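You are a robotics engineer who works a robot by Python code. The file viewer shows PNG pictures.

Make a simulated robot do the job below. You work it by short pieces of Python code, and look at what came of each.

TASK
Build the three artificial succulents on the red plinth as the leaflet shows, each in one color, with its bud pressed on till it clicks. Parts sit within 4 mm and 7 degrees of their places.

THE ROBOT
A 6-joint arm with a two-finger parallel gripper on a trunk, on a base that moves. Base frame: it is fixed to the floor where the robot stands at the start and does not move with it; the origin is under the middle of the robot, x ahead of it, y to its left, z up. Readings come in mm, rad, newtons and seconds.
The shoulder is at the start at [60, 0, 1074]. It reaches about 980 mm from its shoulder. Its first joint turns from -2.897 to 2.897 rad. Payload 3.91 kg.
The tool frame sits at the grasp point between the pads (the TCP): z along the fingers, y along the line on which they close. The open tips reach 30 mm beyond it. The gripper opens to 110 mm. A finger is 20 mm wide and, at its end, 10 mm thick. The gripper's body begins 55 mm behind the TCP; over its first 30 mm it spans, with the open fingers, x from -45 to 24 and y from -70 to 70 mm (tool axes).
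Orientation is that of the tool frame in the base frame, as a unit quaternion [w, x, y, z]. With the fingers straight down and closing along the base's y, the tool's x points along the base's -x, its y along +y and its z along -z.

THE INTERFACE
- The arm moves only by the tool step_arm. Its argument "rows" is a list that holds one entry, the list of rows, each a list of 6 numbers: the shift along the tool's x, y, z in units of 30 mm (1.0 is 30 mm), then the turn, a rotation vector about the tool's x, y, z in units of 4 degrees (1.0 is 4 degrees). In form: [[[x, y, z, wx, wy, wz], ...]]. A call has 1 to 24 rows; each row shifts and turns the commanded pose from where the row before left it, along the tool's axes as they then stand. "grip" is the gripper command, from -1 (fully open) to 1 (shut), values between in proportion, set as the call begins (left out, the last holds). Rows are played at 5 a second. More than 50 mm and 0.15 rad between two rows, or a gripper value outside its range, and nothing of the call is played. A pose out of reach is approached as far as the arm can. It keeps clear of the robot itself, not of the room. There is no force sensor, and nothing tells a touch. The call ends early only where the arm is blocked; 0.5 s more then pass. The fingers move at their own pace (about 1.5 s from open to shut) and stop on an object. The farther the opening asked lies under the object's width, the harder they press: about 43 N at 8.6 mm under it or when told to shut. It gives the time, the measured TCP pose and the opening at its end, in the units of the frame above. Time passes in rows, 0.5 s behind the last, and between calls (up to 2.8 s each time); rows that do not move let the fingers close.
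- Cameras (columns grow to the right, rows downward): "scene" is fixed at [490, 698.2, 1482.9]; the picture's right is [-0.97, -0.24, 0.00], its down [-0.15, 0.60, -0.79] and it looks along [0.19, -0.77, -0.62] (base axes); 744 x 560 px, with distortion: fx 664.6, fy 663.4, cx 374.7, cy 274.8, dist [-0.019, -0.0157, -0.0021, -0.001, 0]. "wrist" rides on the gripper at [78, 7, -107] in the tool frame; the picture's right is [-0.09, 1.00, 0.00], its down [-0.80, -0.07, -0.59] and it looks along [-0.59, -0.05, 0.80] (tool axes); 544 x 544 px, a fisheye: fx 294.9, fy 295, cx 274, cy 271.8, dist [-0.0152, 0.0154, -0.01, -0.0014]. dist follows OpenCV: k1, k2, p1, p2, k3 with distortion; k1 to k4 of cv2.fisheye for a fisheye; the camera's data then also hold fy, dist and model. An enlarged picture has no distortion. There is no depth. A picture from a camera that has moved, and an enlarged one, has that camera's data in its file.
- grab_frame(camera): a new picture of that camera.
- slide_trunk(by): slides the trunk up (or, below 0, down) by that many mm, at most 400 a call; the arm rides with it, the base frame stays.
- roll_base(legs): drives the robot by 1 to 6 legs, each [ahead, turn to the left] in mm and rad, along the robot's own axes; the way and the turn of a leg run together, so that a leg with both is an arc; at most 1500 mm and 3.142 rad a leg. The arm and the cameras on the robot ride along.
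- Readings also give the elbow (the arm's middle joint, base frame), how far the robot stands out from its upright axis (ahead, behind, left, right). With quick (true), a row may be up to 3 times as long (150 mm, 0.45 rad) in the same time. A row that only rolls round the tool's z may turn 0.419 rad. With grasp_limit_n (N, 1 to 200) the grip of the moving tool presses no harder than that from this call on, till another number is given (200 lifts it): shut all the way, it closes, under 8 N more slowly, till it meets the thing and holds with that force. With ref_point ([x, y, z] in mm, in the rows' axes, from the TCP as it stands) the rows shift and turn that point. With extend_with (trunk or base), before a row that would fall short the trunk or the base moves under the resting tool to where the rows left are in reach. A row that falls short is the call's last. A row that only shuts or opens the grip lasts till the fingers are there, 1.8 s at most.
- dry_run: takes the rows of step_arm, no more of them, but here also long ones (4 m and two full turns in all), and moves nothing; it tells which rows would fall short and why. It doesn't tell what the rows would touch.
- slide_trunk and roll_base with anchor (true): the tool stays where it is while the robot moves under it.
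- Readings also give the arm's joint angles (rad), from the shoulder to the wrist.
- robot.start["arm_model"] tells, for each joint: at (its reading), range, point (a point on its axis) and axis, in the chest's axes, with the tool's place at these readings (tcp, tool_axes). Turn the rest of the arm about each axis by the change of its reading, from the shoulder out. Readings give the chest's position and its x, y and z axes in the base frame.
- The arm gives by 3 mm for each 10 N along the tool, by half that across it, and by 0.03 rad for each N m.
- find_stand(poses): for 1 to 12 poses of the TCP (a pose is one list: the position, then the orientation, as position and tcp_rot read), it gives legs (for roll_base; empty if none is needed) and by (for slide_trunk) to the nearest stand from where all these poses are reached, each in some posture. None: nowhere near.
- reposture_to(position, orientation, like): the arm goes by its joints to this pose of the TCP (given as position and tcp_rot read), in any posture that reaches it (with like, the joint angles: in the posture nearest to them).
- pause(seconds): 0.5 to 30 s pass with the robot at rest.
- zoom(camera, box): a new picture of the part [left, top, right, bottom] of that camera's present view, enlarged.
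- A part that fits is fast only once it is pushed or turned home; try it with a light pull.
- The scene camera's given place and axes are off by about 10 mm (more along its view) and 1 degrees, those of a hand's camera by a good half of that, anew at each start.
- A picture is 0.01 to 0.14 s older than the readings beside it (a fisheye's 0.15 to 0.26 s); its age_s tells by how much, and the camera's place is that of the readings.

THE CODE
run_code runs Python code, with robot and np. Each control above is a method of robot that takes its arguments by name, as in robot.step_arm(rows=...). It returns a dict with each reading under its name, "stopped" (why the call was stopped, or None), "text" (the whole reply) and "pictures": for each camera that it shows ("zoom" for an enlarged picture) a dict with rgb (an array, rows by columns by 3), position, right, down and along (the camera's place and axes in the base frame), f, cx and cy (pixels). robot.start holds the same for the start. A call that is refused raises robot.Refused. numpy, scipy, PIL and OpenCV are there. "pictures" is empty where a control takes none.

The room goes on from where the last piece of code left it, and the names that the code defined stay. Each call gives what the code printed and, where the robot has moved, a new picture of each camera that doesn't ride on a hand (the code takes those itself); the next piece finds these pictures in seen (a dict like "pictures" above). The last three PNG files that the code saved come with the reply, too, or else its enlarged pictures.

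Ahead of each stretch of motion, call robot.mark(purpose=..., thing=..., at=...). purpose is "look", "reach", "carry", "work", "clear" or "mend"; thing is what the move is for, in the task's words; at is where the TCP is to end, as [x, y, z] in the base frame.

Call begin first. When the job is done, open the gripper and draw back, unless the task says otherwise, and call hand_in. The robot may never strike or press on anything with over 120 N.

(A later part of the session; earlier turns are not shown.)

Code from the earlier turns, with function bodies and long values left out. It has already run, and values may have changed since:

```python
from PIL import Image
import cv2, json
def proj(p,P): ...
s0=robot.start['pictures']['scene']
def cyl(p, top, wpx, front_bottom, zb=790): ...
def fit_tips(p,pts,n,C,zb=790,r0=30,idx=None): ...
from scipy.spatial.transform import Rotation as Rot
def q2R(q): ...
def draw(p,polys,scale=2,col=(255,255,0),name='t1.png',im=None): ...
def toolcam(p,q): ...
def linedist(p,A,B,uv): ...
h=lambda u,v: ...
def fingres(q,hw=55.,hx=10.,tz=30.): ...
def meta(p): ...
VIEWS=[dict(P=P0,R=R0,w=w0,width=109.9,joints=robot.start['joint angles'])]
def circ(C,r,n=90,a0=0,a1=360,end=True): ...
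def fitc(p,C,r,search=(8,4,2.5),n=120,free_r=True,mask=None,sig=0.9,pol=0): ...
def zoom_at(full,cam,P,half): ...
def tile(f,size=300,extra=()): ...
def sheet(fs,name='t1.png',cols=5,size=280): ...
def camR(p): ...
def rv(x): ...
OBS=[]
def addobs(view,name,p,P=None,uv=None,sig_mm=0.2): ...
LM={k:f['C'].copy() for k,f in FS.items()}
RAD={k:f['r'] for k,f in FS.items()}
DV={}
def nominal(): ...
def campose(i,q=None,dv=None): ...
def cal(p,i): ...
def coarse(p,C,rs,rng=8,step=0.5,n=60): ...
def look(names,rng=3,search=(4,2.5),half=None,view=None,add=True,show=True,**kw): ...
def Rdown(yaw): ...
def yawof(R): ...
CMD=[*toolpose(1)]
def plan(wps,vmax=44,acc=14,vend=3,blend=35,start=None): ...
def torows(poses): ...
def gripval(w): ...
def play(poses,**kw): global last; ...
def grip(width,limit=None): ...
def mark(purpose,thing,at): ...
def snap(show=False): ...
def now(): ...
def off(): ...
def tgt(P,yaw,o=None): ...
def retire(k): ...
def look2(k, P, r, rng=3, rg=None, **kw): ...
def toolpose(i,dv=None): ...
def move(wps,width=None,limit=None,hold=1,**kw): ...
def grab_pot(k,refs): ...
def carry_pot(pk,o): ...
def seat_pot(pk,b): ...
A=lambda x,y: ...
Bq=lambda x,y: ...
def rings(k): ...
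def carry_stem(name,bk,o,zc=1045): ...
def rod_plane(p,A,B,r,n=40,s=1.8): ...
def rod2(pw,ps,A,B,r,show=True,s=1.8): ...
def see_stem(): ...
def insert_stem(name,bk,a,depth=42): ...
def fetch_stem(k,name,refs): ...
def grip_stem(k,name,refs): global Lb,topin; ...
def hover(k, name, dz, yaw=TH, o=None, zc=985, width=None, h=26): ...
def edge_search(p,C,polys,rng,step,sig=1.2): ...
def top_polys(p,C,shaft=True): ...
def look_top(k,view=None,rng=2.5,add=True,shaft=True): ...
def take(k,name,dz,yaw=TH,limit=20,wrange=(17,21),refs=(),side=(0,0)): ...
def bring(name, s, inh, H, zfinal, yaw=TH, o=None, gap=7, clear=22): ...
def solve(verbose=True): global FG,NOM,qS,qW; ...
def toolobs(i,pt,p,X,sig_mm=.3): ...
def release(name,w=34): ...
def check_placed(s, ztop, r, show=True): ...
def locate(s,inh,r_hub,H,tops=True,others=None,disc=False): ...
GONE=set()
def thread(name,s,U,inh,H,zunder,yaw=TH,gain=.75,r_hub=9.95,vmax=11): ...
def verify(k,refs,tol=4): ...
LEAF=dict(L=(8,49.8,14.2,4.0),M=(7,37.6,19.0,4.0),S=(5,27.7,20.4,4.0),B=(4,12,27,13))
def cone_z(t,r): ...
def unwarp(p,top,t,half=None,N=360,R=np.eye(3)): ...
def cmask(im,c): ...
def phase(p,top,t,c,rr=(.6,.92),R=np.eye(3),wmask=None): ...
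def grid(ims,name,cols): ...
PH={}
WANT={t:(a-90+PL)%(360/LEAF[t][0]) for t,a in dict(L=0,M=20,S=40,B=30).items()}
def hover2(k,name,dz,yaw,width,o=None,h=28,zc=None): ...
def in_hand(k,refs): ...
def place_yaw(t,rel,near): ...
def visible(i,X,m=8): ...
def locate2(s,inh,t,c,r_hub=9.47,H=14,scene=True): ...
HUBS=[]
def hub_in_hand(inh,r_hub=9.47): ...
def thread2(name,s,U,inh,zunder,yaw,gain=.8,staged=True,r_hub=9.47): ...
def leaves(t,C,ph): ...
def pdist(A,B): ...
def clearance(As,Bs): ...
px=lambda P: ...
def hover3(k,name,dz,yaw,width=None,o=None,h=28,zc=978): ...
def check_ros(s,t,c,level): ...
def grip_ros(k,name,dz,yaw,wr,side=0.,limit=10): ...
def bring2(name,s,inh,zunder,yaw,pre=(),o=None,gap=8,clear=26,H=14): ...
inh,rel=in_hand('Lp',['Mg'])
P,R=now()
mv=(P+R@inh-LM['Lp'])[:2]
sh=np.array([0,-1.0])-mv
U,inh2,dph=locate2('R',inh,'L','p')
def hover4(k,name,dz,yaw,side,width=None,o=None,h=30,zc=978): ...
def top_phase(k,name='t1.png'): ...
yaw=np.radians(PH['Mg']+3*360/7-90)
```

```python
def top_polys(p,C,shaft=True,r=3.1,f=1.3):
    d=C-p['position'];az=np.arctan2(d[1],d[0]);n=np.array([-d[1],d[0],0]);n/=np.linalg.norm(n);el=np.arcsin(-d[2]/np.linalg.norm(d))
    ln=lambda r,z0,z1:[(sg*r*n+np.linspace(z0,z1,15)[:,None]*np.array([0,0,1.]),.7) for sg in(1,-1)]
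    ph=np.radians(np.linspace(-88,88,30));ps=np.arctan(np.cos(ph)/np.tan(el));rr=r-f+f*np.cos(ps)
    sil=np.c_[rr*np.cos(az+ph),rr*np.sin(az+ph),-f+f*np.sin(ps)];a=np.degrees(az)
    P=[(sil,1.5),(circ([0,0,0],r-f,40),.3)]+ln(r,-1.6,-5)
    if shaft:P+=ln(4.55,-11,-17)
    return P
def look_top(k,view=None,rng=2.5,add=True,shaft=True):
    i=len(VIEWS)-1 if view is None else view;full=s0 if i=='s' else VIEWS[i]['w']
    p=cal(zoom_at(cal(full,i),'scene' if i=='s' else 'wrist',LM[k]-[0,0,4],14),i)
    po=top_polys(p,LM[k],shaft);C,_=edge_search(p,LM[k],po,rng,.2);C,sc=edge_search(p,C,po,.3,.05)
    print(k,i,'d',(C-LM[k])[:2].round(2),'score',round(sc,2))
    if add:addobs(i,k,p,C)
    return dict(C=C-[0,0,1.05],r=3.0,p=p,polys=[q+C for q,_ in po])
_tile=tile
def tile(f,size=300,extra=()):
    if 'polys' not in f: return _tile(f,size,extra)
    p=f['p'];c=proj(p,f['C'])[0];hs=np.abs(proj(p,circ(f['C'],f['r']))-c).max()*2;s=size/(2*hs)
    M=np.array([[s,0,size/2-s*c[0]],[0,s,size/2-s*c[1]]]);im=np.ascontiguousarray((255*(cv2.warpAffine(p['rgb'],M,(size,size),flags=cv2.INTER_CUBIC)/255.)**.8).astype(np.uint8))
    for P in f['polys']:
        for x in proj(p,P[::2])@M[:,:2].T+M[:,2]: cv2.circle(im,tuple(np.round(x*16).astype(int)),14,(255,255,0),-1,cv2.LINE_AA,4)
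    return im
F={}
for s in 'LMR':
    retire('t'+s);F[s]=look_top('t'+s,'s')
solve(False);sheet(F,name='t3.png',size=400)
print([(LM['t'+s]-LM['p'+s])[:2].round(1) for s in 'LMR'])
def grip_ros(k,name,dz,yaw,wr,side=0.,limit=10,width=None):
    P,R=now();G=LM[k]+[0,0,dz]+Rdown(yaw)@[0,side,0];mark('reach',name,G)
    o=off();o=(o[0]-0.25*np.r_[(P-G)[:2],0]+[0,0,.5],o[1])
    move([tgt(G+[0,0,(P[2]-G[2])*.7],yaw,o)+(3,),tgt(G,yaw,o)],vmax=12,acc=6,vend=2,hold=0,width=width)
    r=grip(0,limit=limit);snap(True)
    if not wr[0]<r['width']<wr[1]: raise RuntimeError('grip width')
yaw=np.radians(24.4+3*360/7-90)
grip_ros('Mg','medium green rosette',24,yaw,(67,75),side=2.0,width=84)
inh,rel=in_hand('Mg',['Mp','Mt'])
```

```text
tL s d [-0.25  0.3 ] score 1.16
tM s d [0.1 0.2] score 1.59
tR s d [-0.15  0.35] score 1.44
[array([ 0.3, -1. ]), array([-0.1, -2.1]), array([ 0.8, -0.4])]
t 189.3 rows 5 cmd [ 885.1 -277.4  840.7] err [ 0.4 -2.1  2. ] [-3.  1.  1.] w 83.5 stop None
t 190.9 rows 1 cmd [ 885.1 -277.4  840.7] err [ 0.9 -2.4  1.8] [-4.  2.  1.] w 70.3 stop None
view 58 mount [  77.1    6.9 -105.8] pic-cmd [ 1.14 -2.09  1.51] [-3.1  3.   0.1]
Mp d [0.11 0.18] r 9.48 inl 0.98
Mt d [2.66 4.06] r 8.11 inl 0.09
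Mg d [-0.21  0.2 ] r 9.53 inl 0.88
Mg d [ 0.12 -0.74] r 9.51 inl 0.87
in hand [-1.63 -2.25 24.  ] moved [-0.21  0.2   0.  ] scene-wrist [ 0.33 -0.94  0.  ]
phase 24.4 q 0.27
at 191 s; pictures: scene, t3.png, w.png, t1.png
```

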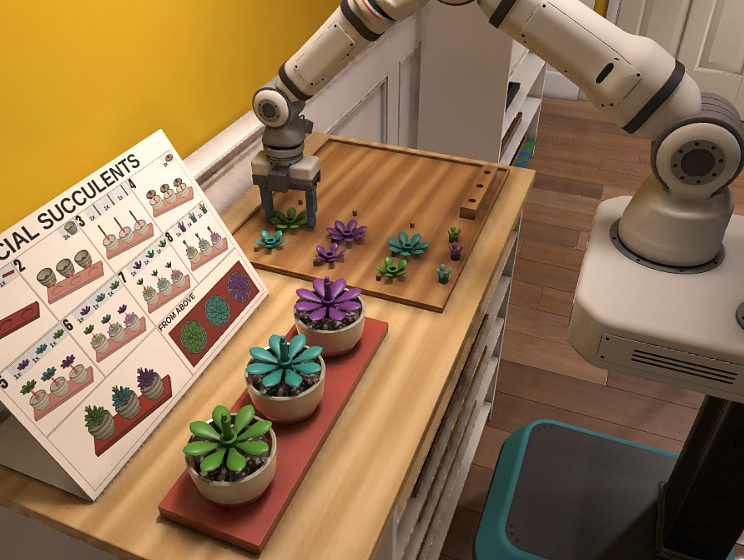

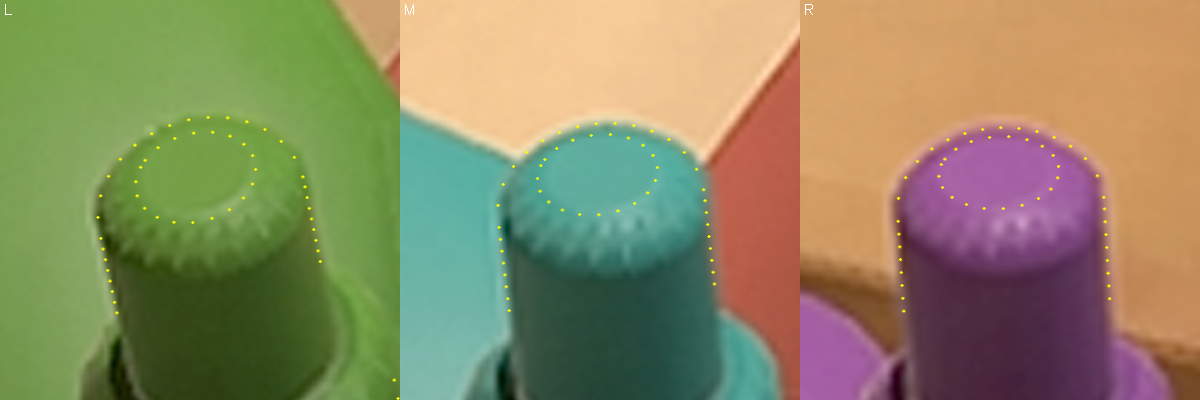

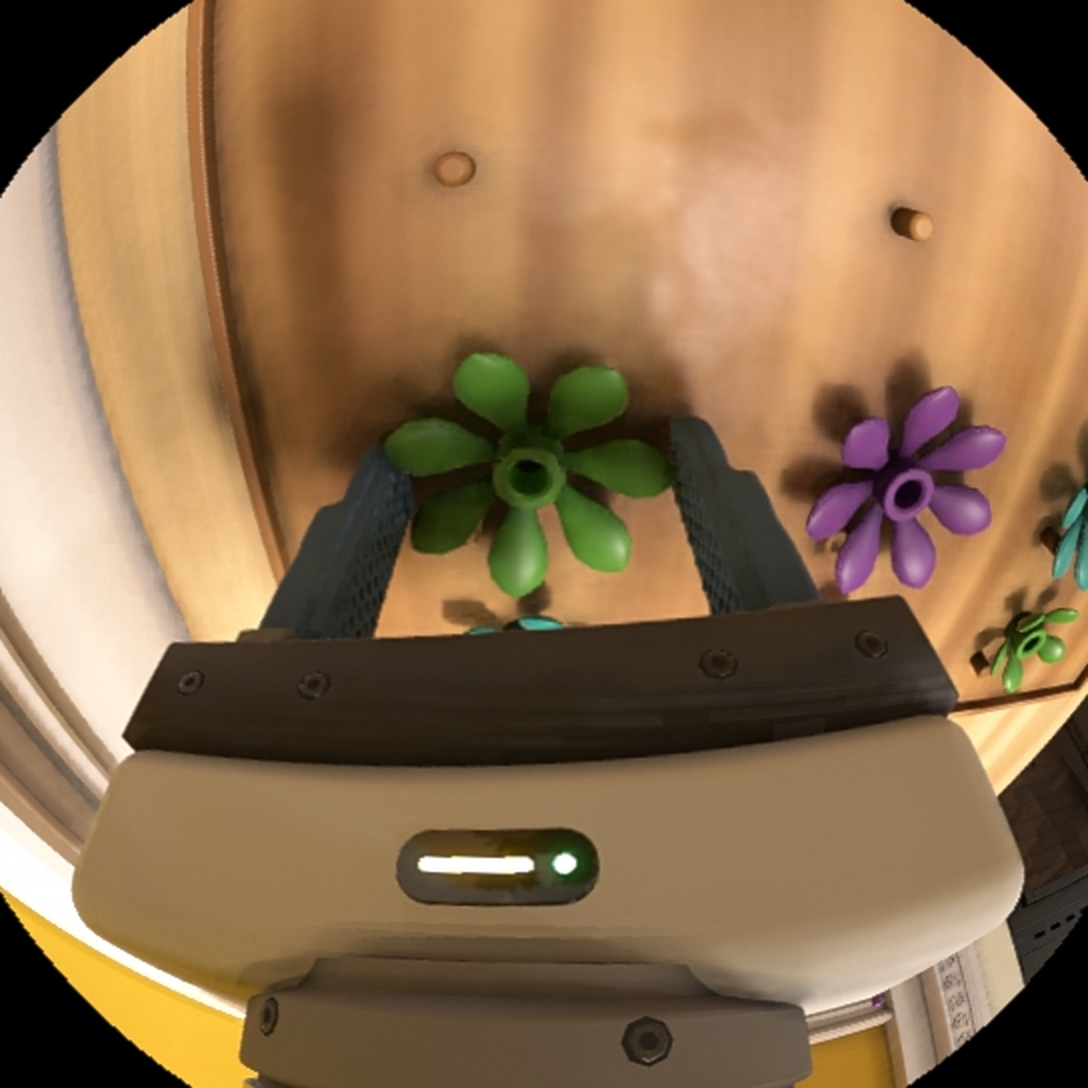

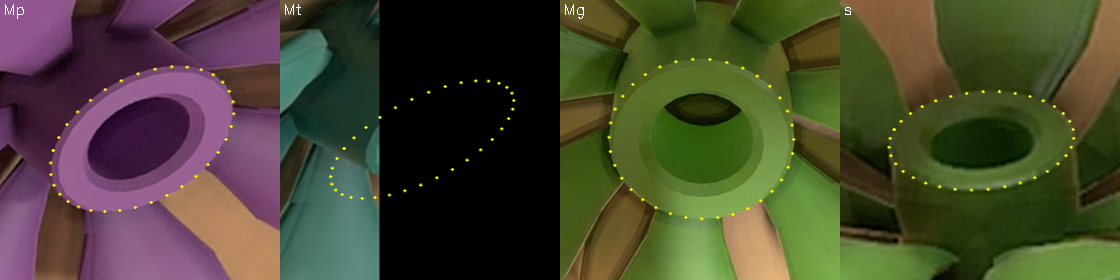

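```python
yaw=place_yaw('M',rel,yaw);print(np.degrees(yaw))
bring2('medium green rosette','L',inh,LM['bL'][2]+38,yaw,o=(np.array([1.3,-1.2,2.]),np.eye(3)))
U,inh2,dph=locate2('L',inh,'M','g')
```

```text
88.53685385051477
t 194.8 rows 18 cmd [758.5 273.5 976.8] err [ 1.5 -2.9  3.1] [-3.  3.  3.] w 70.3 stop None
view 59 mount [  77.4    7.  -107.6] pic-cmd [ 1.65 -2.84  3.67] [-2.   3.3  1.9]
hM d [-0.21  1.68] r 9.47 inl 0.42
in hand now [-1.64 -2.26 24.  ] change [-0.02 -0.01 -0.  ] r 9.52
scene says [0.28 0.59 0.  ] inl 0.91
fused shift [ 0.28  0.33 -0.26]
underside - stem top [ 0.61 -2.46  9.49] tilt [-3.3 -2.7] off [ 1.69 -3.81  3.86] dv [ 0.04 -0.97  0.2 ] turn needed -0.1 q 0.19
at 195 s; pictures: scene, w.png, t2.png, t1.png
```

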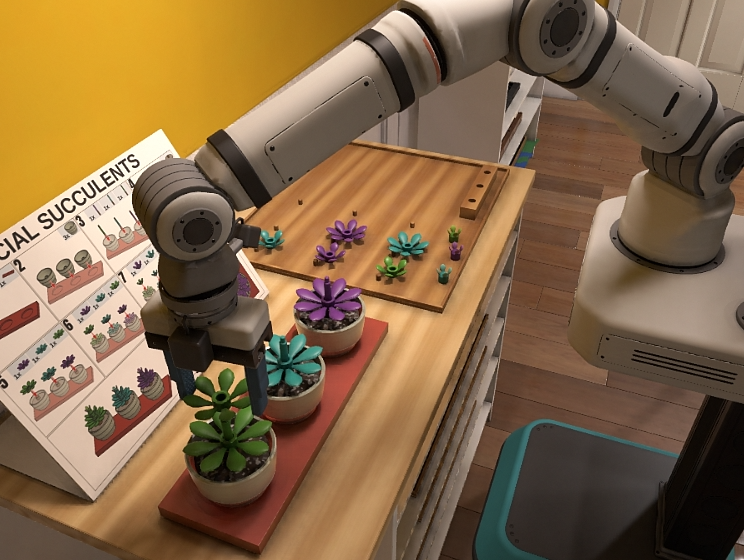

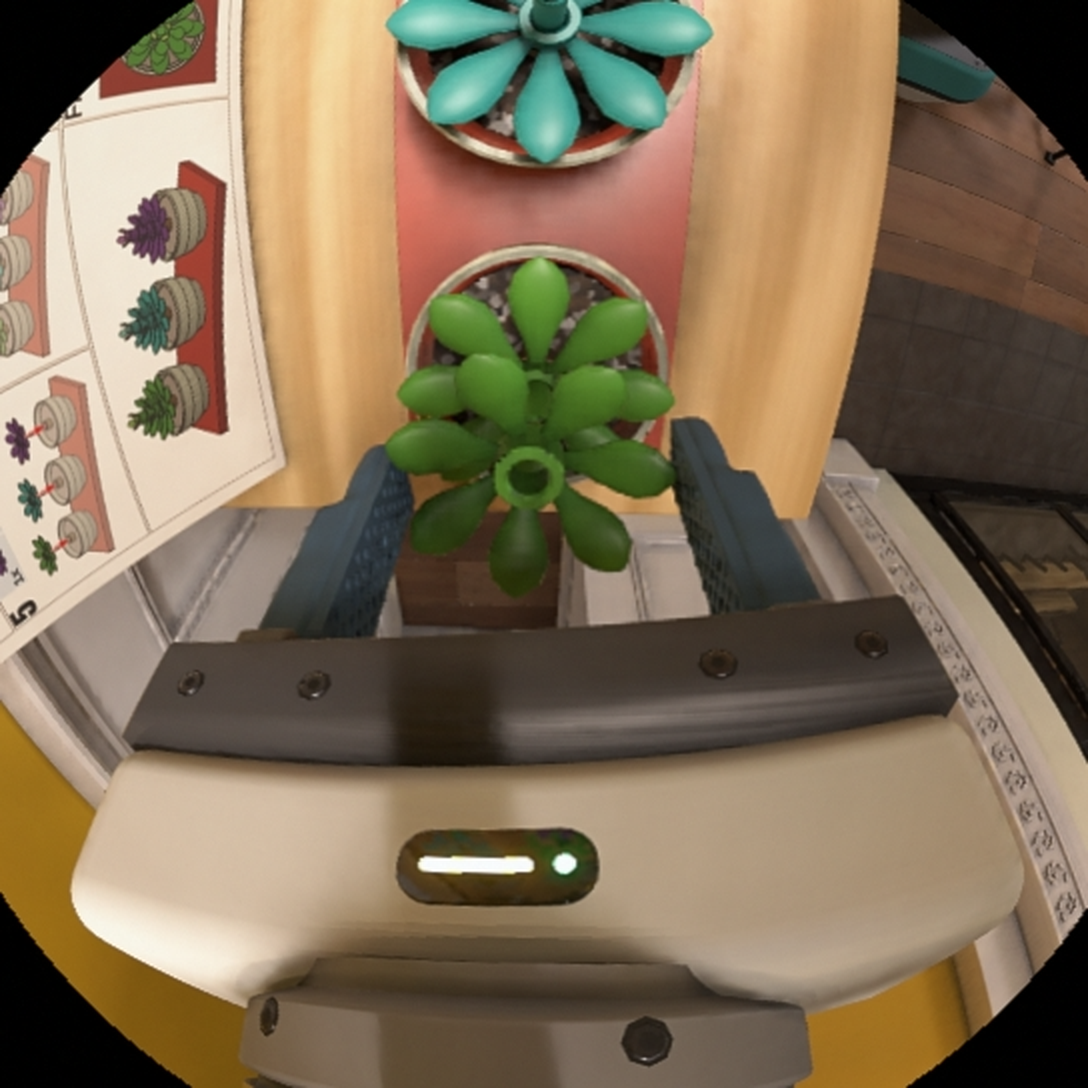

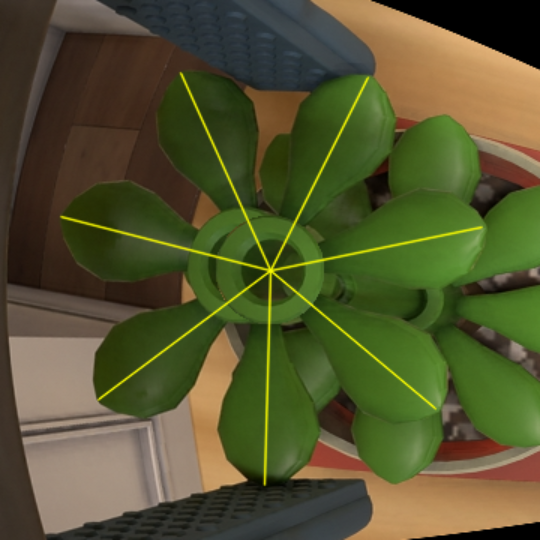

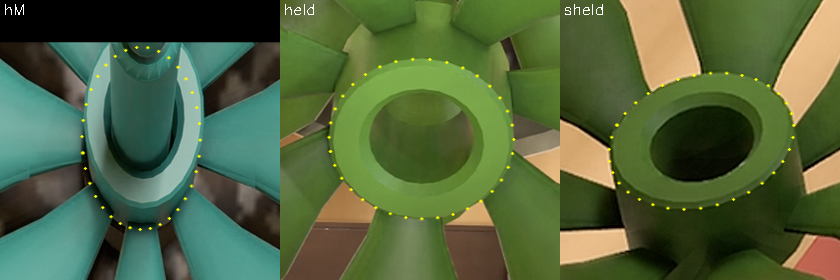

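```python
OBS[:]=[o for o in OBS if not(o[1] in HUBS and o[0]!='s')];DV[len(VIEWS)-1]=np.zeros(6)
def rim_fit(i,x,mask=None):
    k='r'+x;p=cal(zoom_at(cal(VIEWS[i]['w'],i),'wrist',LM[k],66),i)
    hs=cv2.cvtColor(p['rgb'],cv2.COLOR_RGB2HSV);leaf=cv2.dilate((cmask(p['rgb'],'g')|cmask(p['rgb'],'t')|cmask(p['rgb'],'p')).astype(np.uint8)*(hs[...,1]>90).astype(np.uint8),np.ones((9,9),np.uint8))>0
    def m(a,E):
        e=np.clip(np.round(E).astype(int),0,543);ok=~leaf[e[:,1],e[:,0]]
        return ok&(mask(a,E) if mask else True)
    f=fitc(p,coarse(p,LM[k],[(46,0),(49.3,0)],2.5,.2),46,search=(3,2),free_r=False,mask=m,n=180)
    if f:print(k,'d',(f['C']-LM[k])[:2].round(2),'inl',round(f['inl'],2))
    return f
def locate3(s,inh,t,c,r_hub=9.47,H=14):
    i=len(VIEWS)-1;F={};P,R=now();az=np.degrees(np.arctan2(R[1,0],R[0,0]))
    f=rim_fit(i,s,lambda a,E:np.abs((a-az+180)%360-180)<75);F['r'+s]=f
    if f and f['inl']>.2: addobs(i,'r'+s,f['p'],f['C'],.25)
    solve(False);P,R=now();k='held%d'%i;LM[k]=P+R@inh;RAD[k]=r_hub;rg=[(r_hub,0),(5.3,-1.2),(6.5,0)]
    p=cal(zoom_at(cal(VIEWS[i]['w'],i),'wrist',LM[k],14),i)
    f=fitc(p,coarse(p,LM[k],rg,3,.15),r_hub,search=(3,2));F['held']=f
    now_in=R.T@(f['C']-P);print('in hand now',now_in.round(2),'change',(now_in-inh).round(2),'r',round(f['r'],2))
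    X=f['C'].copy()
    ps=cal(zoom_at(cal(s0,'s'),'scene',X,14),'s');fs=fitc(ps,coarse(ps,X,rg,3,.15),r_hub,search=(3,2),free_r=False);F['sheld']=fs
    if fs: print('scene says',(fs['C']-X).round(2),'inl',round(fs['inl'],2))
    if fs and fs['inl']>.45:
        A=np.zeros((3,3));B=np.zeros(3)
        for q,Y,sg in((p,f['C'],.35),(ps,fs['C'],.25)):
            d=Y-q['position'];d/=np.linalg.norm(d);Q=(np.eye(3)-np.outer(d,d))/sg**2;A+=Q;B+=Q@Y
        A[2,2]+=1/.7**2;B[2]+=X[2]/.7**2;Xn=np.linalg.solve(A,B);print('fused shift',(Xn-X).round(2));X=Xn
    U=X+R@[0,0,H]
    pw=cal(zoom_at(cal(VIEWS[i]['w'],i),'wrist',X,LEAF[t][1]*1.3),i);ph,q,im=phase(pw,f['C'],t,c,wmask=lambda a,b:a*R[0,0]+b*R[1,0]<6);st=360/LEAF[t][0];dph=(WANT[t]-ph+st/2)%st-st/2
    Image.fromarray(cv2.resize(im,None,fx=1.5,fy=1.5)).save('t2.png')
    print('underside - stem top',(U-LM['t'+s]).round(2),'tilt',(R[:2,2]*1e3).round(1),'off',off()[0].round(2),'dv',DV.get(i,np.zeros(6))[:3].round(2),'turn needed',round(dph,1),'q',round(q,2))
    sheet(F,cols=3,size=420);return U,now_in,dph
U,inh2,dph=locate3('L',inh,'M','g')
```

```text
rL d [-1.07 -0.03] inl 0.27
in hand now [-1.64 -2.27 24.  ] change [-0.01 -0.02 -0.  ] r 9.52
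scene says [-0.49 -0.57  0.  ] inl 0.89
fused shift [-0.4  -0.35  0.22]
underside - stem top [ 0.8 -2.1  9.8] tilt [-2.7 -2. ] off [ 2.47 -2.91  3.68] dv [ 0.82 -0.07  0.02] turn needed -0.2 q 0.28
at 195 s; pictures: t2.png, t1.png
```

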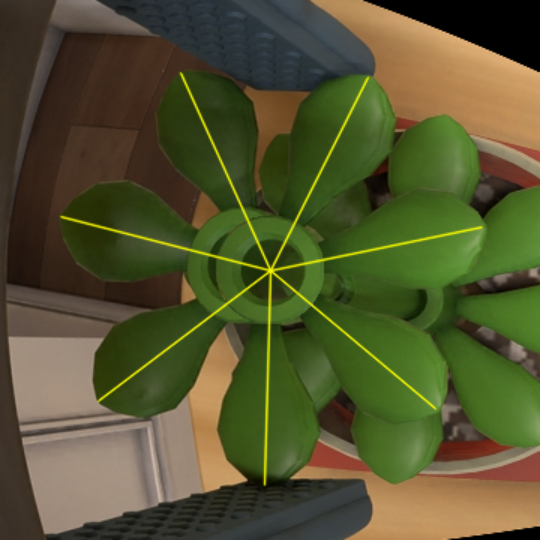

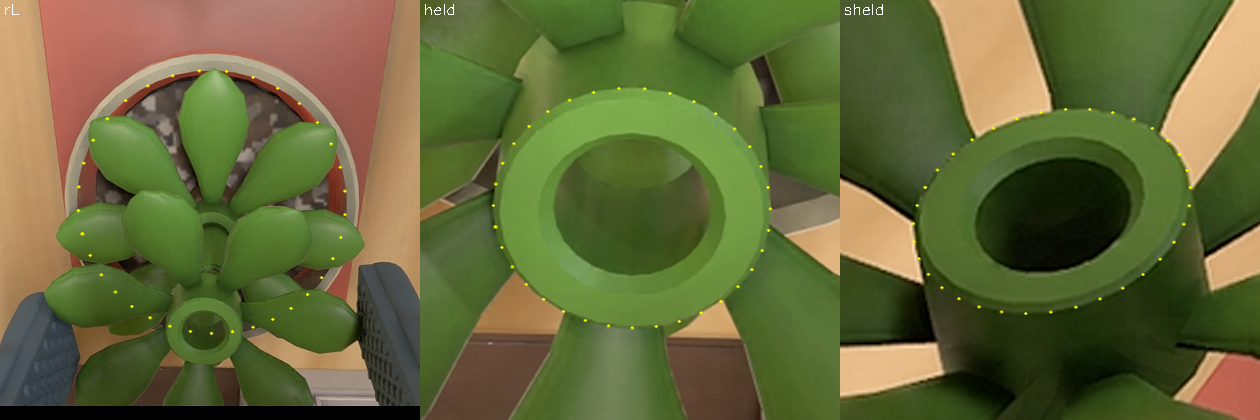

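```python
def thread3(name,s,U,inh,zunder,yaw,gain=.8,r_hub=9.47,nudge=(0,0)):
    P,R=now();o=off();Rn=Rdown(yaw);v=inh+[0,0,14]
    d=(LM['t'+s]-U)[:2]*gain+(R@v-Rn@v)[:2]
    T=np.array([P[0]+d[0],P[1]+d[1],P[2]-(U[2]-LM['t'+s][2])]);Tf=np.array([T[0]+nudge[0],T[1]+nudge[1],P[2]-(U[2]-zunder)])
    mark('carry',name,Tf)
    a=plan([tgt(T+[0,0,2],yaw,o)+(1.5,),tgt(T-[0,0,13.5],yaw,o)],vmax=6,acc=4,vend=5)
    b=plan([tgt(Tf,yaw,o)],vmax=8,acc=6,vend=2,start=a[-1])
    play(a);snap();e,f=hub_in_hand(inh);print('slip at shoulder',e.round(2),'off',off()[0].round(2))
    if np.linalg.norm(e)>1.0 or off()[0][2]-o[0][2]>3.2: sheet({'held':f},size=700);raise RuntimeError('caught')
    play(b+[b[-1]])
    snap();i=len(VIEWS)-1;e,f=hub_in_hand(inh);P,R=now()
    print('slip',e.round(2),'tool - target',(P-Tf).round(2),'off',off()[0].round(2))
    p=cal(zoom_at(cal(VIEWS[i]['w'],i),'wrist',P+R@inh,50),i);ps=cal(zoom_at(cal(s0,'s'),'scene',P+R@inh,40),'s')
    Image.fromarray(np.hstack([draw(q,[circ(P+R@inh,r_hub)],name=None,scale=1.4)[:761] for q in(p,ps)])).save('t1.png')
yaw=yawof(now()[1])+np.radians(dph)
thread3('medium green rosette','L',U,inh2,LM['bL'][2]+38-.8,yaw,gain=.75)
```

```text
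t 196.2 rows 5 cmd [757.8 275.  953.5] err [ 0.7 -1.1  3.4] [-2. -3. -2.] w 70.3 stop None
view 60 mount [  75.5    6.1 -105.2] pic-cmd [ 1.4  -0.16  2.8 ] [-1.5 -3.  -3.9]
slip at shoulder [ 0.06  0.04 -0.  ] off [ 1.4  -0.16  2.8 ]
t 197.4 rows 6 cmd [757.8 275.  928.8] err [2.1 0.3 4.1] [-2. -3. -2.] w 70.3 stop None
view 61 mount [  76.1    8.4 -105.6] pic-cmd [1.52 1.   3.67] [-1.5 -2.3 -3. ]
slip [ 0.06  0.04 -0.  ] tool - target [-0.95  3.9  -0.01] off [1.52 1.   3.67]
at 197 s; pictures: scene, t1.png
```

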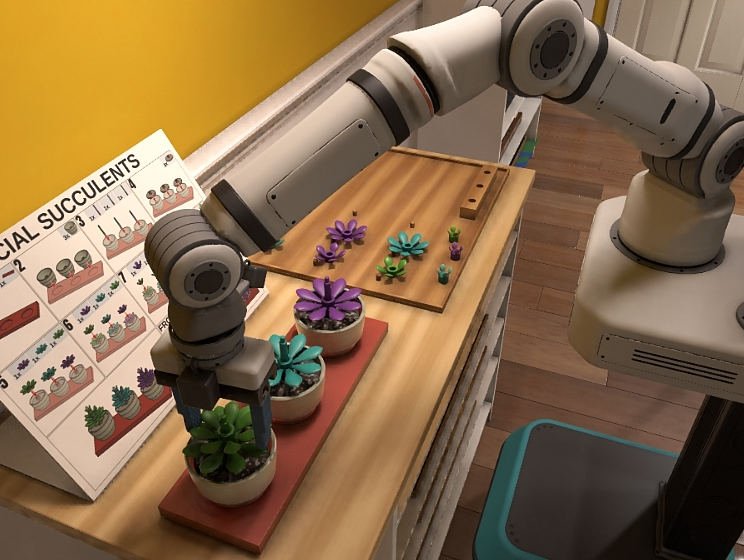

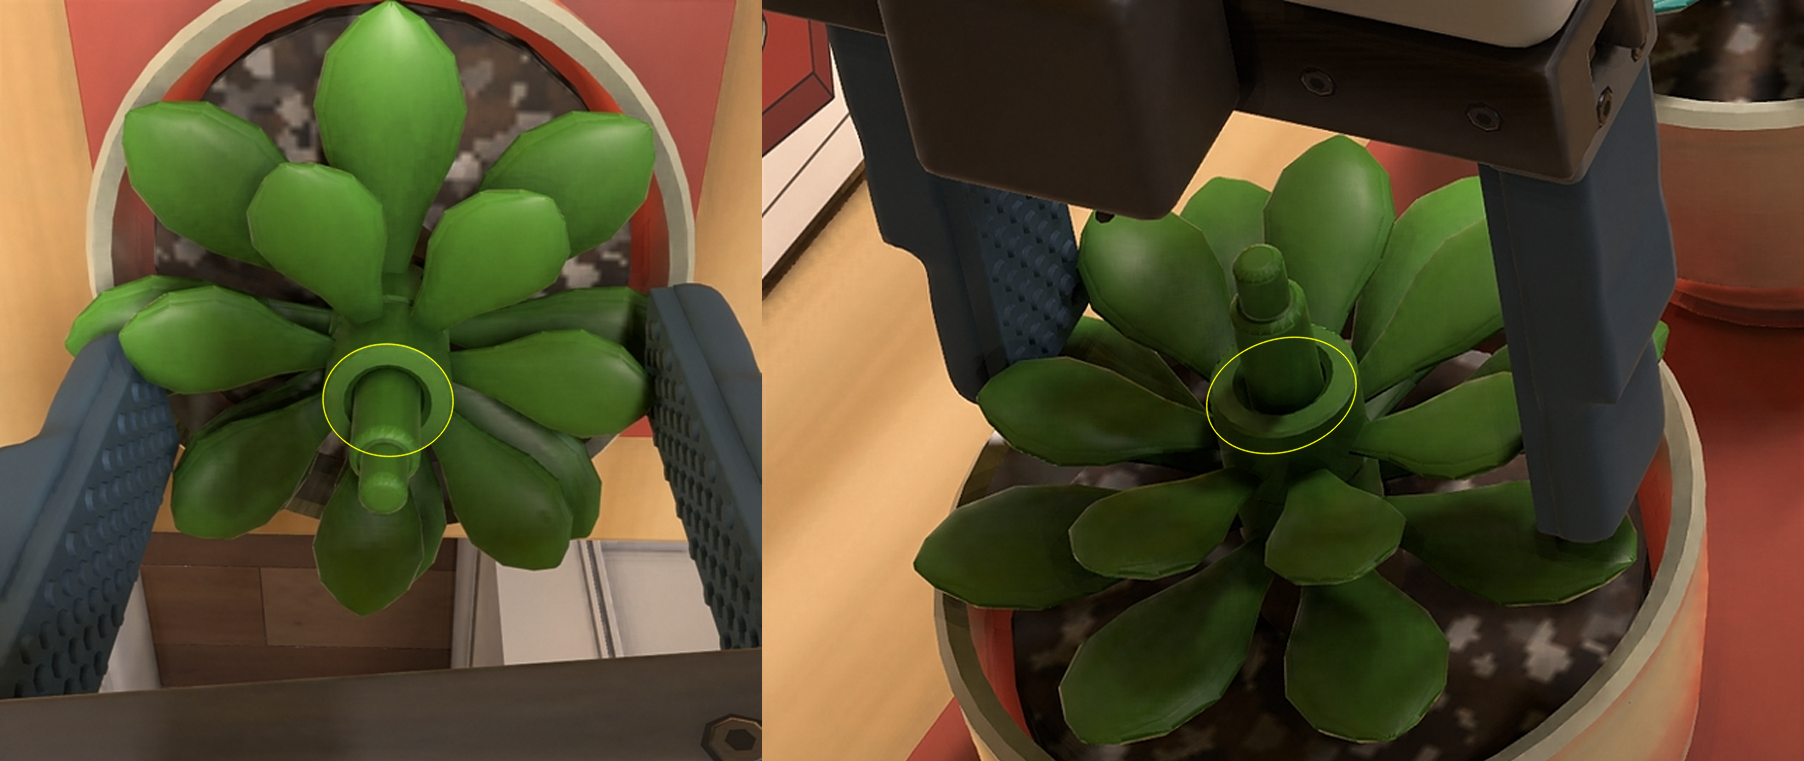

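```python
rows=[]
for i in range(2,len(VIEWS)):
    P,R=toolpose(i);c=VIEWS[i]['cmd'];rows.append((i,c[0],P-c[0],1e3*Rot.from_matrix(R@c[1].T).as_rotvec(),np.degrees(yawof(c[1])),1e3*R[:2,2],1e3*c[1][:2,2]))
for j,(i,c,e,er,y,tl,ct) in enumerate(rows):
    if i>=17: print(i,c.round(0),int(y),'off',e.round(1),'rot',er.round(0),'tilt',tl.round(0),'cmdtilt',ct.round(0),'dcmd',(c-rows[j-1][1]).round(1) if np.linalg.norm(c-rows[j-1][1])<100 else '')
X=[];Y=[]
for a,b in zip(rows,rows[1:]):
    if a[0]>=17 and np.linalg.norm(b[1]-a[1])<100 and a[1][2]-b[1][2]>15: X.append(a[2][:2]);Y.append(b[2][:2])
X=np.array(X);Y=np.array(Y)
for k in (0,1): print(np.polyfit(X[:,k],Y[:,k],1),np.std(Y[:,k]-X[:,k]),np.std(Y[:,k]),np.std(Y[:,k]-np.polyval(np.polyfit(X[:,k],Y[:,k],1),X[:,k])))
```

```text
17 [ 560. -464.  962.] -8 off [-1.2 -0.5  2.9] rot [2. 4. 1.] tilt [-4.  1.] cmdtilt [0. 0.] dcmd 
18 [ 560. -463.  899.] -8 off [-0.6 -0.6  2.1] rot [4. 2. 2.] tilt [3. 3.] cmdtilt [ 4. -2.] dcmd [ -0.4   0.6 -63.4]
19 [762. 274. 962.] -8 off [0.7 0.1 2.7] rot [2. 2. 0.] tilt [-2.  2.] cmdtilt [0. 0.] dcmd 
20 [763. 274. 909.] -8 off [ 0.1 -0.1  3.3] rot [2. 3. 3.] tilt [-1.  1.] cmdtilt [ 2. -1.] dcmd [  1.3  -0.9 -53. ]
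21 [ 551. -523.  962.] -8 off [-1.2  0.7  2.8] rot [2. 2. 1.] tilt [-2.  2.] cmdtilt [0. 0.] dcmd 
22 [ 551. -524.  899.] -8 off [-0.3  0.6  1. ] rot [3. 6. 0.] tilt [-4.  1.] cmdtilt [ 2. -2.] dcmd [  0.3  -0.9 -62.2]
23 [744. 145. 962.] -8 off [-0.4 -0.4  3.4] rot [-0.  3. -1.] tilt [-3. -0.] cmdtilt [0. 0.] dcmd 
24 [745. 146. 907.] -8 off [-0.3 -0.1  3.1] rot [ 1.  0. -1.] tilt [3. 1.] cmdtilt [3. 1.] dcmd [  0.3   0.9 -55.2]
25 [ 568. -405.  961.] -8 off [ 0.  -1.5  2. ] rot [ 1.  3. -0.] tilt [-3.  1.] cmdtilt [0. 0.] dcmd 
26 [ 567. -403.  900.] -8 off [ 0.1 -1.4  1.7] rot [ 4. -0. -2.] tilt [4. 3.] cmdtilt [ 3. -1.] dcmd [ -1.    1.4 -61.5]
27 [723.  17. 963.] -8 off [ 1.9 -2.3  2.5] rot [-2.  5. -3.] tilt [-5. -2.] cmdtilt [0. 0.] dcmd 
28 [721.  20. 909.] -8 off [ 1.  -2.   2.7] rot [-6. -1. -5.] tilt [ 6. -3.] cmdtilt [5. 3.] dcmd [ -2.    3.4 -53.9]
29 [ 651. -431.  868.] -8 off [-0.3 -0.6  0.8] rot [ 1.  0. -2.] tilt [-0.  1.] cmdtilt [0. 0.] dcmd 
30 [ 652. -431.  844.] -8 off [-0.4 -0.8  1.1] rot [ 2.  1. -5.] tilt [-1.  0.] cmdtilt [ 0. -1.] dcmd [  0.3  -0.1 -24.9]
31 [763. 273. 977.] -8 off [ 1.7 -0.9  1.3] rot [ 1. -0. -2.] tilt [0. 1.] cmdtilt [0. 0.] dcmd 
32 [762. 274. 955.] -8 off [ 0.4 -1.5  2.3] rot [ 1. -1. -3.] tilt [1. 1.] cmdtilt [-0. -1.] dcmd [ -1.4   0.5 -22.3]
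33 [763. 274. 896.] -8 off [ 0.2 -1.4  3.4] rot [ 1. -0. -4.] tilt [-0.  1.] cmdtilt [-0. -1.] dcmd [  0.7   0.2 -58.6]
34 [ 765. -447.  868.] -8 off [-0.9 -0.3  1.8] rot [ 0.  1. -2.] tilt [-1.  0.] cmdtilt [0. 0.] dcmd 
35 [ 766. -448.  843.] -8 off [ 1.2 -0.1  2.2] rot [-0.  1. -5.] tilt [-0. -0.] cmdtilt [ 1. -0.] dcmd [  1.   -0.5 -25.9]
36 [746. 146. 978.] -8 off [ 2.5 -1.   1.5] rot [-1.  1. -3.] tilt [-1. -1.] cmdtilt [0. 0.] dcmd 
37 [744. 146. 896.] -8 off [ 1.3 -1.2  2.9] rot [-2.  2. -6.] tilt [-1. -1.] cmdtilt [1. 1.] dcmd [ -1.6   0.2 -82.2]
38 [ 878. -464.  868.] -8 off [-1.  -2.1  1.7] rot [ 1.  2. -3.] tilt [-2.  1.] cmdtilt [0. 0.] dcmd 
39 [ 880. -463.  843.] -8 off [-0.3 -0.3  2. ] rot [-1.  2. -6.] tilt [ 0. -1.] cmdtilt [ 2. -1.] dcmd [  2.2   1.2 -25.6]
40 [722.  19. 978.] -8 off [1.  0.5 3.5] rot [-1.  1. -3.] tilt [-1. -1.] cmdtilt [0. 0.] dcmd 
41 [723.  18. 894.] -8 off [ 1.5 -1.4  3.9] rot [-2.  1. -7.] tilt [ 0. -0.] cmdtilt [1. 2.] dcmd [  0.4  -1.  -84. ]
42 [ 780. -341.  865.] 59 off [-0.5  0.9  2. ] rot [ 2.  3. -4.] tilt [-3.  2.] cmdtilt [0. 0.] dcmd 
43 [ 781. -342.  838.] 59 off [ 0.8 -0.7  1.6] rot [-0.  1. -2.] tilt [ 3. -3.] cmdtilt [ 3. -3.] dcmd [  0.8  -1.3 -26.3]
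44 [761. 274. 974.] 59 off [ 1.9 -1.5  2.8] rot [-2. -1. -2.] tilt [ 1. -2.] cmdtilt [0. 0.] dcmd 
45 [761. 274. 952.] 59 off [1.3 0.3 2.7] rot [-3. -2. -5.] tilt [ 1. -1.] cmdtilt [-1.  1.] dcmd [ -0.3   0.6 -22.3]
46 [761. 274. 914.] 59 off [ 1.5 -0.8  3.5] rot [-3. -2. -4.] tilt [ 1. -1.] cmdtilt [-1.  1.] dcmd [  0.    0.  -37.9]
47 [ 893. -357.  866.] 76 off [ 0.7 -0.4  1.9] rot [ 2.  1. -2.] tilt [-1.  2.] cmdtilt [0. 0.] dcmd 
48 [ 893. -358.  839.] 76 off [ 2.6 -1.9  2.4] rot [ 4.  1. -0.] tilt [-1.  2.] cmdtilt [ 1. -2.] dcmd [  0.7  -0.2 -27.8]
49 [741. 144. 975.] 103 off [ 1.4 -1.4  1.8] rot [-2.  2. -6.] tilt [-2. -2.] cmdtilt [0. 0.] dcmd 
50 [742. 145. 954.] 104 off [ 1.  -0.9  2.9] rot [-5.  4. -2.] tilt [-2. -3.] cmdtilt [2. 2.] dcmd [  0.3   0.3 -20.8]
51 [742. 145. 916.] 104 off [ 0.5 -0.1  2.8] rot [-5.  3. -3.] tilt [-1. -3.] cmdtilt [2. 2.] dcmd [  0.    0.  -38.1]
52 [ 666. -324.  867.] 93 off [1.1 0.1 2.4] rot [ 3. -2.  1.] tilt [2. 3.] cmdtilt [0. 0.] dcmd 
53 [ 666. -325.  838.] 92 off [1.1 0.2 0.9] rot [ 2.  5. -2.] tilt [-7. -1.] cmdtilt [-2. -3.] dcmd [  0.   -0.9 -28.6]
54 [722.  18. 973.] 104 off [-0.3 -1.6  1. ] rot [ 4.  0. -3.] tilt [-0.  4.] cmdtilt [0. 0.] dcmd 
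55 [723.  19. 952.] 103 off [1.3 0.4 1.9] rot [ 3. -0. -1.] tilt [ 1. -2.] cmdtilt [ 0. -4.] dcmd [  1.3   0.7 -20.2]
56 [723.  19. 914.] 103 off [ 1.9 -1.7  1.9] rot [ 2. -0. -1.] tilt [ 1. -2.] cmdtilt [ 0. -4.] dcmd [  0.    0.  -38.1]
57 [ 885. -278.  870.] 88 off [ 1.4 -0.9  1. ] rot [-2. -0.  1.] tilt [ 0. -2.] cmdtilt [0. 0.] dcmd 
58 [ 885. -277.  841.] 88 off [ 1.  -2.2  1.5] rot [-3.  3.  0.] tilt [-3. -2.] cmdtilt [-0.  2.] dcmd [ -0.1   0.1 -29.6]
59 [759. 274. 977.] 88 off [ 2.5 -2.9  3.7] rot [-2.  3.  2.] tilt [-3. -2.] cmdtilt [0. 0.] dcmd 
60 [758. 275. 953.] 88 off [ 1.4 -0.2  2.8] rot [-2. -3. -4.] tilt [6. 0.] cmdtilt [3. 2.] dcmd [ -0.7   1.5 -23.3]
61 [758. 275. 929.] 88 off [1.5 1.  3.7] rot [-2. -2. -3.] tilt [5. 0.] cmdtilt [3. 2.] dcmd [  0.    0.  -24.7]
[0.42152282 0.51160119] 0.9147011036048349 0.8016756872058726 0.6504391908598205
[ 0.09496502 -0.6066196 ] 1.2050863463886117 0.8466182351997789 0.8417687213475986
at 197 s; pictures: none, as the robot has not moved
```

```python
def omean(P=None,n=22):
    P=CMD[0] if P is None else P;E=[];W=[]
    for j in range(len(VIEWS)-n,len(VIEWS)):
        c=VIEWS[j]['cmd'][0];E.append(toolpose(j)[0]-c);W.append(np.exp(-(len(VIEWS)-j)/14)*np.exp(-.5*(np.linalg.norm((c-P)[:2])/220)**2))
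    return np.average(E,0,weights=W)
RZ=rv([0,0,-.0025])
def opred(k=.3):
    m=omean();e=off()[0];return (m+np.array([k,k,.5])*(e-m)+[0,0,.3],RZ)
def thread3(name,s,U,inh,zunder,yaw,r_hub=9.47,nudge=(0,0)):
    P,R=now();o=opred();Rn=Rdown(yaw);v=inh+[0,0,14];o0=off()[0]
    d=(LM['t'+s]-U)[:2]+(R@v-Rn@v)[:2]
    T=np.array([P[0]+d[0],P[1]+d[1],P[2]-(U[2]-LM['t'+s][2])]);Tf=np.array([T[0]+nudge[0],T[1]+nudge[1],P[2]-(U[2]-zunder)])
    mark('carry',name,Tf)
    a=plan([tgt(T+[0,0,2],yaw,o)+(1.5,),tgt(T-[0,0,13.5],yaw,o)],vmax=6,acc=4,vend=5)
    b=plan([tgt(Tf,yaw,o)],vmax=8,acc=6,vend=2,start=a[-1])
    play(a);snap();e,f=hub_in_hand(inh);print('slip at shoulder',e.round(2),'off',off()[0].round(2),'predicted',o[0].round(2))
    if np.linalg.norm(e)>1.0 or off()[0][2]-o[0][2]>3.2: sheet({'held':f},size=700);raise RuntimeError('caught')
    play(b+[b[-1]])
    snap();i=len(VIEWS)-1;e,f=hub_in_hand(inh);P,R=now()
    print('slip',e.round(2),'tool - target',(P-Tf).round(2),'off',off()[0].round(2))
    p=cal(zoom_at(cal(VIEWS[i]['w'],i),'wrist',P+R@inh,50),i);ps=cal(zoom_at(cal(s0,'s'),'scene',P+R@inh,40),'s')
    Image.fromarray(np.hstack([draw(q,[circ(P+R@inh,r_hub)],name=None,scale=1.4)[:761] for q in(p,ps)])).save('t1.png')
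def grip_ros(k,name,dz,yaw,wr,side=0.,limit=10,width=None):
    P,R=now();G=LM[k]+[0,0,dz]+Rdown(yaw)@[0,side,0];mark('reach',name,G);o=opred()
    move([tgt(G+[0,0,(P[2]-G[2])*.7],yaw,o)+(3,),tgt(G,yaw,o)],vmax=12,acc=6,vend=2,hold=0,width=width)
    r=grip(0,limit=limit);snap(True)
    if not wr[0]<r['width']<wr[1]: raise RuntimeError('grip width')
def refs_in_view(k):
    i=len(VIEWS)-1;P,R=now();out=[]
    for n in ('Mg','Mt','Mp','Sg','St','Sp'):
        if n==k or n in GONE or not visible(i,LM[n],16):continue
        out.append(n)
    return out
release('medium green rosette',w=84)
F=look(['Mt'],view='s',rng=4,add=False,show=False)
yaw=np.radians(PH['Mt']+3*360/7-90);print(np.degrees(yaw))
hover4('Mt','medium teal rosette',24,yaw,2.0,o=(omean(LM['Mt']),RZ))
verify('Mt',refs_in_view('Mt'));ph=top_phase('Mt')
check_ros('L','M','g',2)
```

```text
t 198.0 rows 1 cmd [757.8 275.  928.8] err [ 2.2 -0.1  2.6] [-2. -3. -2.] w 83.5 stop None
Mt d [ 0.32 -0.73] r 9.44 inl 0.99
105.48571428571427
t 202.0 rows 19 cmd [ 657.5 -244.3  870.4] err [-0.2 -1.6  4. ] [-5.  4.  1.] w 83.5 stop None
view 62 mount [  77.3    6.8 -104.3] pic-cmd [-0.04 -1.4   2.96] [-3.9  3.9 -0.3]
Mt d [ 0.62 -1.08] r 9.4 inl 0.88
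Mp d [-0.3  -1.11] r 9.43 inl 0.96
Sp d [-0.11 -1.64] r 9.38 inl 0.97
rel [ 0.15 -3.88 56.16] off [-0.47 -0.9   3.85]
phase 39.9 0.21
tL s d [0.1 2.3] score 1.05
placed L M top z 908.7 expected 909.3 off axis [0.1 0.7] stem lean [-0.22  2.86] angle err -0.4 q 0.09
at 202 s; pictures: scene, w.png, t1.png, t3.png
```

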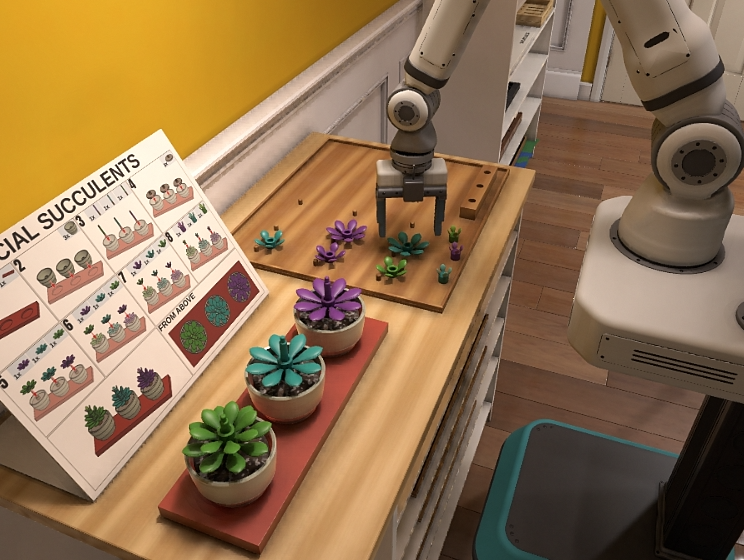

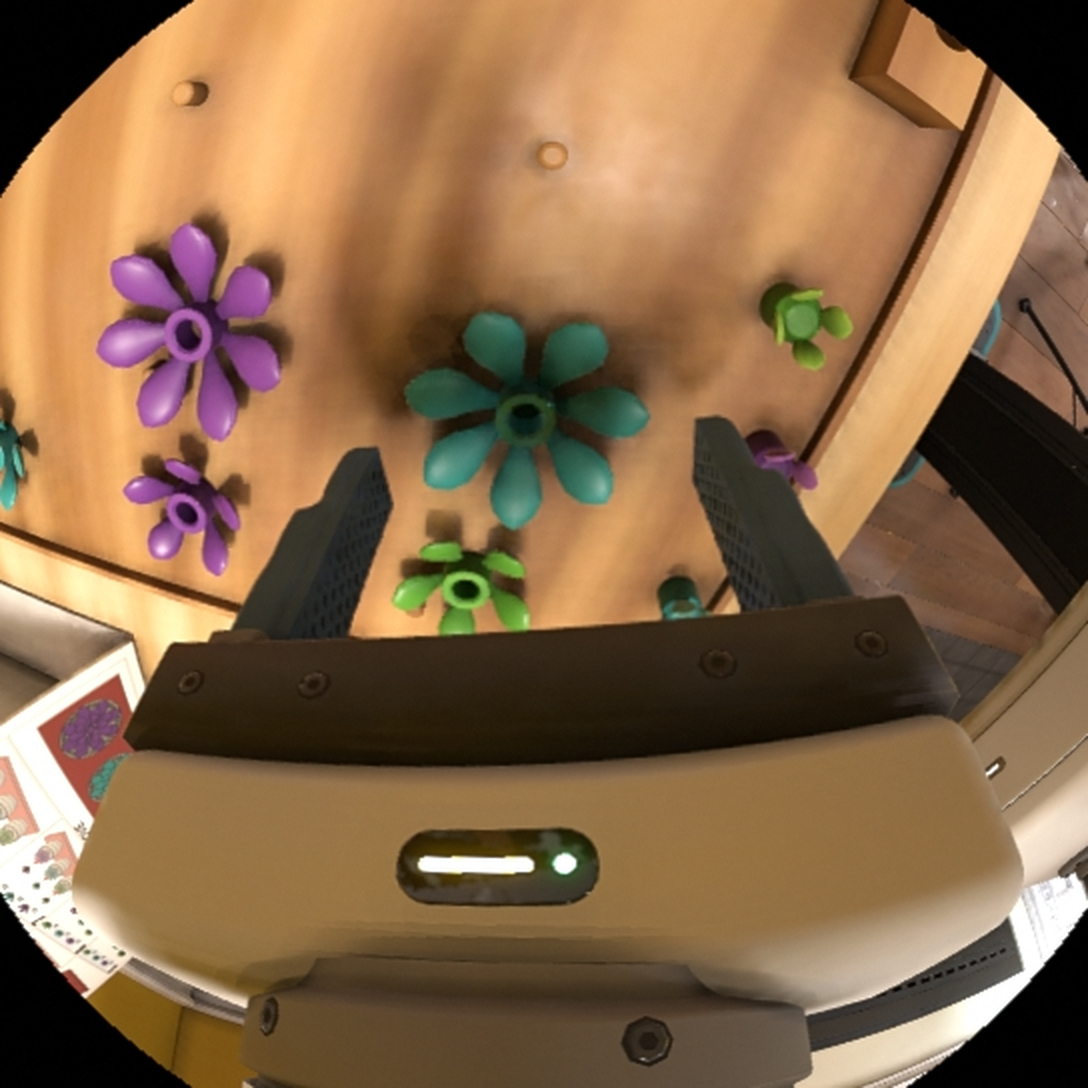

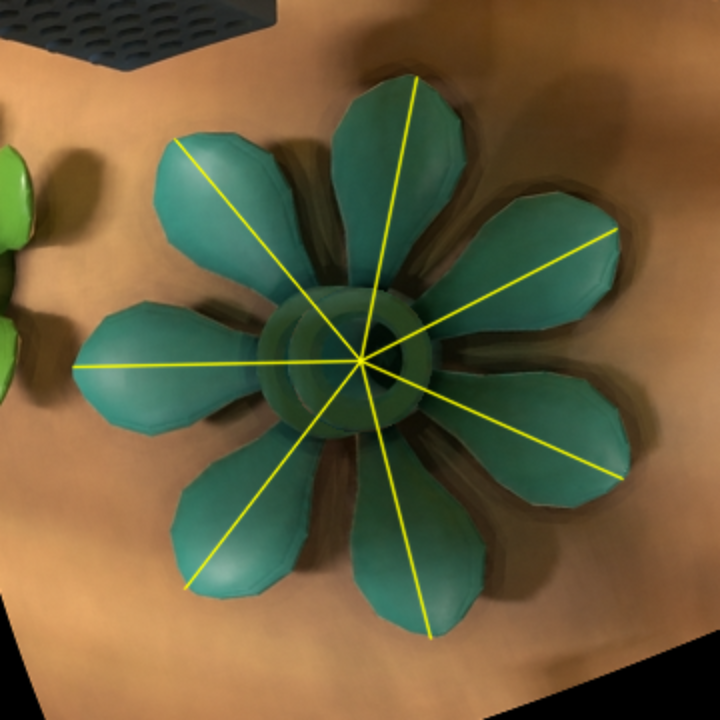

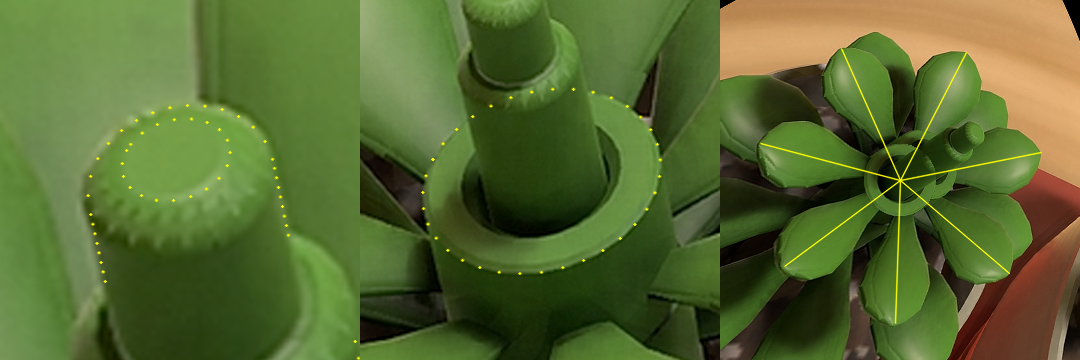

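```python
yaw=np.radians(ph+3*360/7-90)
grip_ros('Mt','medium teal rosette',24,yaw,(67,75),side=2.1)
inh,rel=in_hand('Mt',refs_in_view('Mt'))
yaw=place_yaw('M',rel,np.radians(88));print(np.degrees(yaw))
retire('tM');look_top('tM','s');solve(False)
bring2('medium teal rosette','M',inh,LM['bL'][2]+38,yaw,o=(omean(LM['tM']),RZ))
U,inh2,dph=locate3('M',inh,'M','t')
```

```text
t 203.3 rows 5 cmd [ 658.2 -244.2  838.7] err [2.7 0.9 1.9] [-4.  5.  0.] w 83.5 stop None
t 204.8 rows 1 cmd [ 658.2 -244.2  838.7] err [ 0.7 -0.7  2.8] [-2. -3.  3.] w 70.5 stop None
view 63 mount [  77.9    7.8 -105.9] pic-cmd [ 0.57 -0.92  2.56] [-1.2 -3.3  1. ]
Mp d [-0.23 -0.93] r 9.54 inl 0.93
Sp d [-0.03 -0.63] r 9.49 inl 0.98
Mt d [0.82 0.1 ] r 9.56 inl 0.65
Mt d [ 1.68 -1.34] r 9.24 inl 0.83
in hand [ 0.56 -2.44 23.32] moved [0.82 0.1  0.  ] scene-wrist [ 0.86 -1.44  0.  ]
phase 40.6 q 0.14
88.08929714316727
tM s d [0.1 0. ] score 1.6
t 208.2 rows 15 cmd [738.6 145.8 975.4] err [ 0.9 -0.4  4.2] [ 3.  3. -0.] w 70.5 stop None
view 64 mount [  76.1    6.8 -107.5] pic-cmd [1.12 0.2  4.74] [2.5 2.3 0.4]
rM d [-0.64  0.36] inl 0.25
in hand now [ 0.56 -2.39 23.32] change [0.   0.06 0.  ] r 9.56
scene says [-0.43 -0.05  0.  ] inl 0.69
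fused shift [-0.27 -0.08 -0.02]
underside - stem top [-0.01  0.76  9.94] tilt [-1.9  2.3] off [ 1.6  -0.04  4.69] dv [ 0.48 -0.23 -0.05] turn needed 0.8 q 0.11
at 208 s; pictures: scene, w.png, t2.png, t1.png
```

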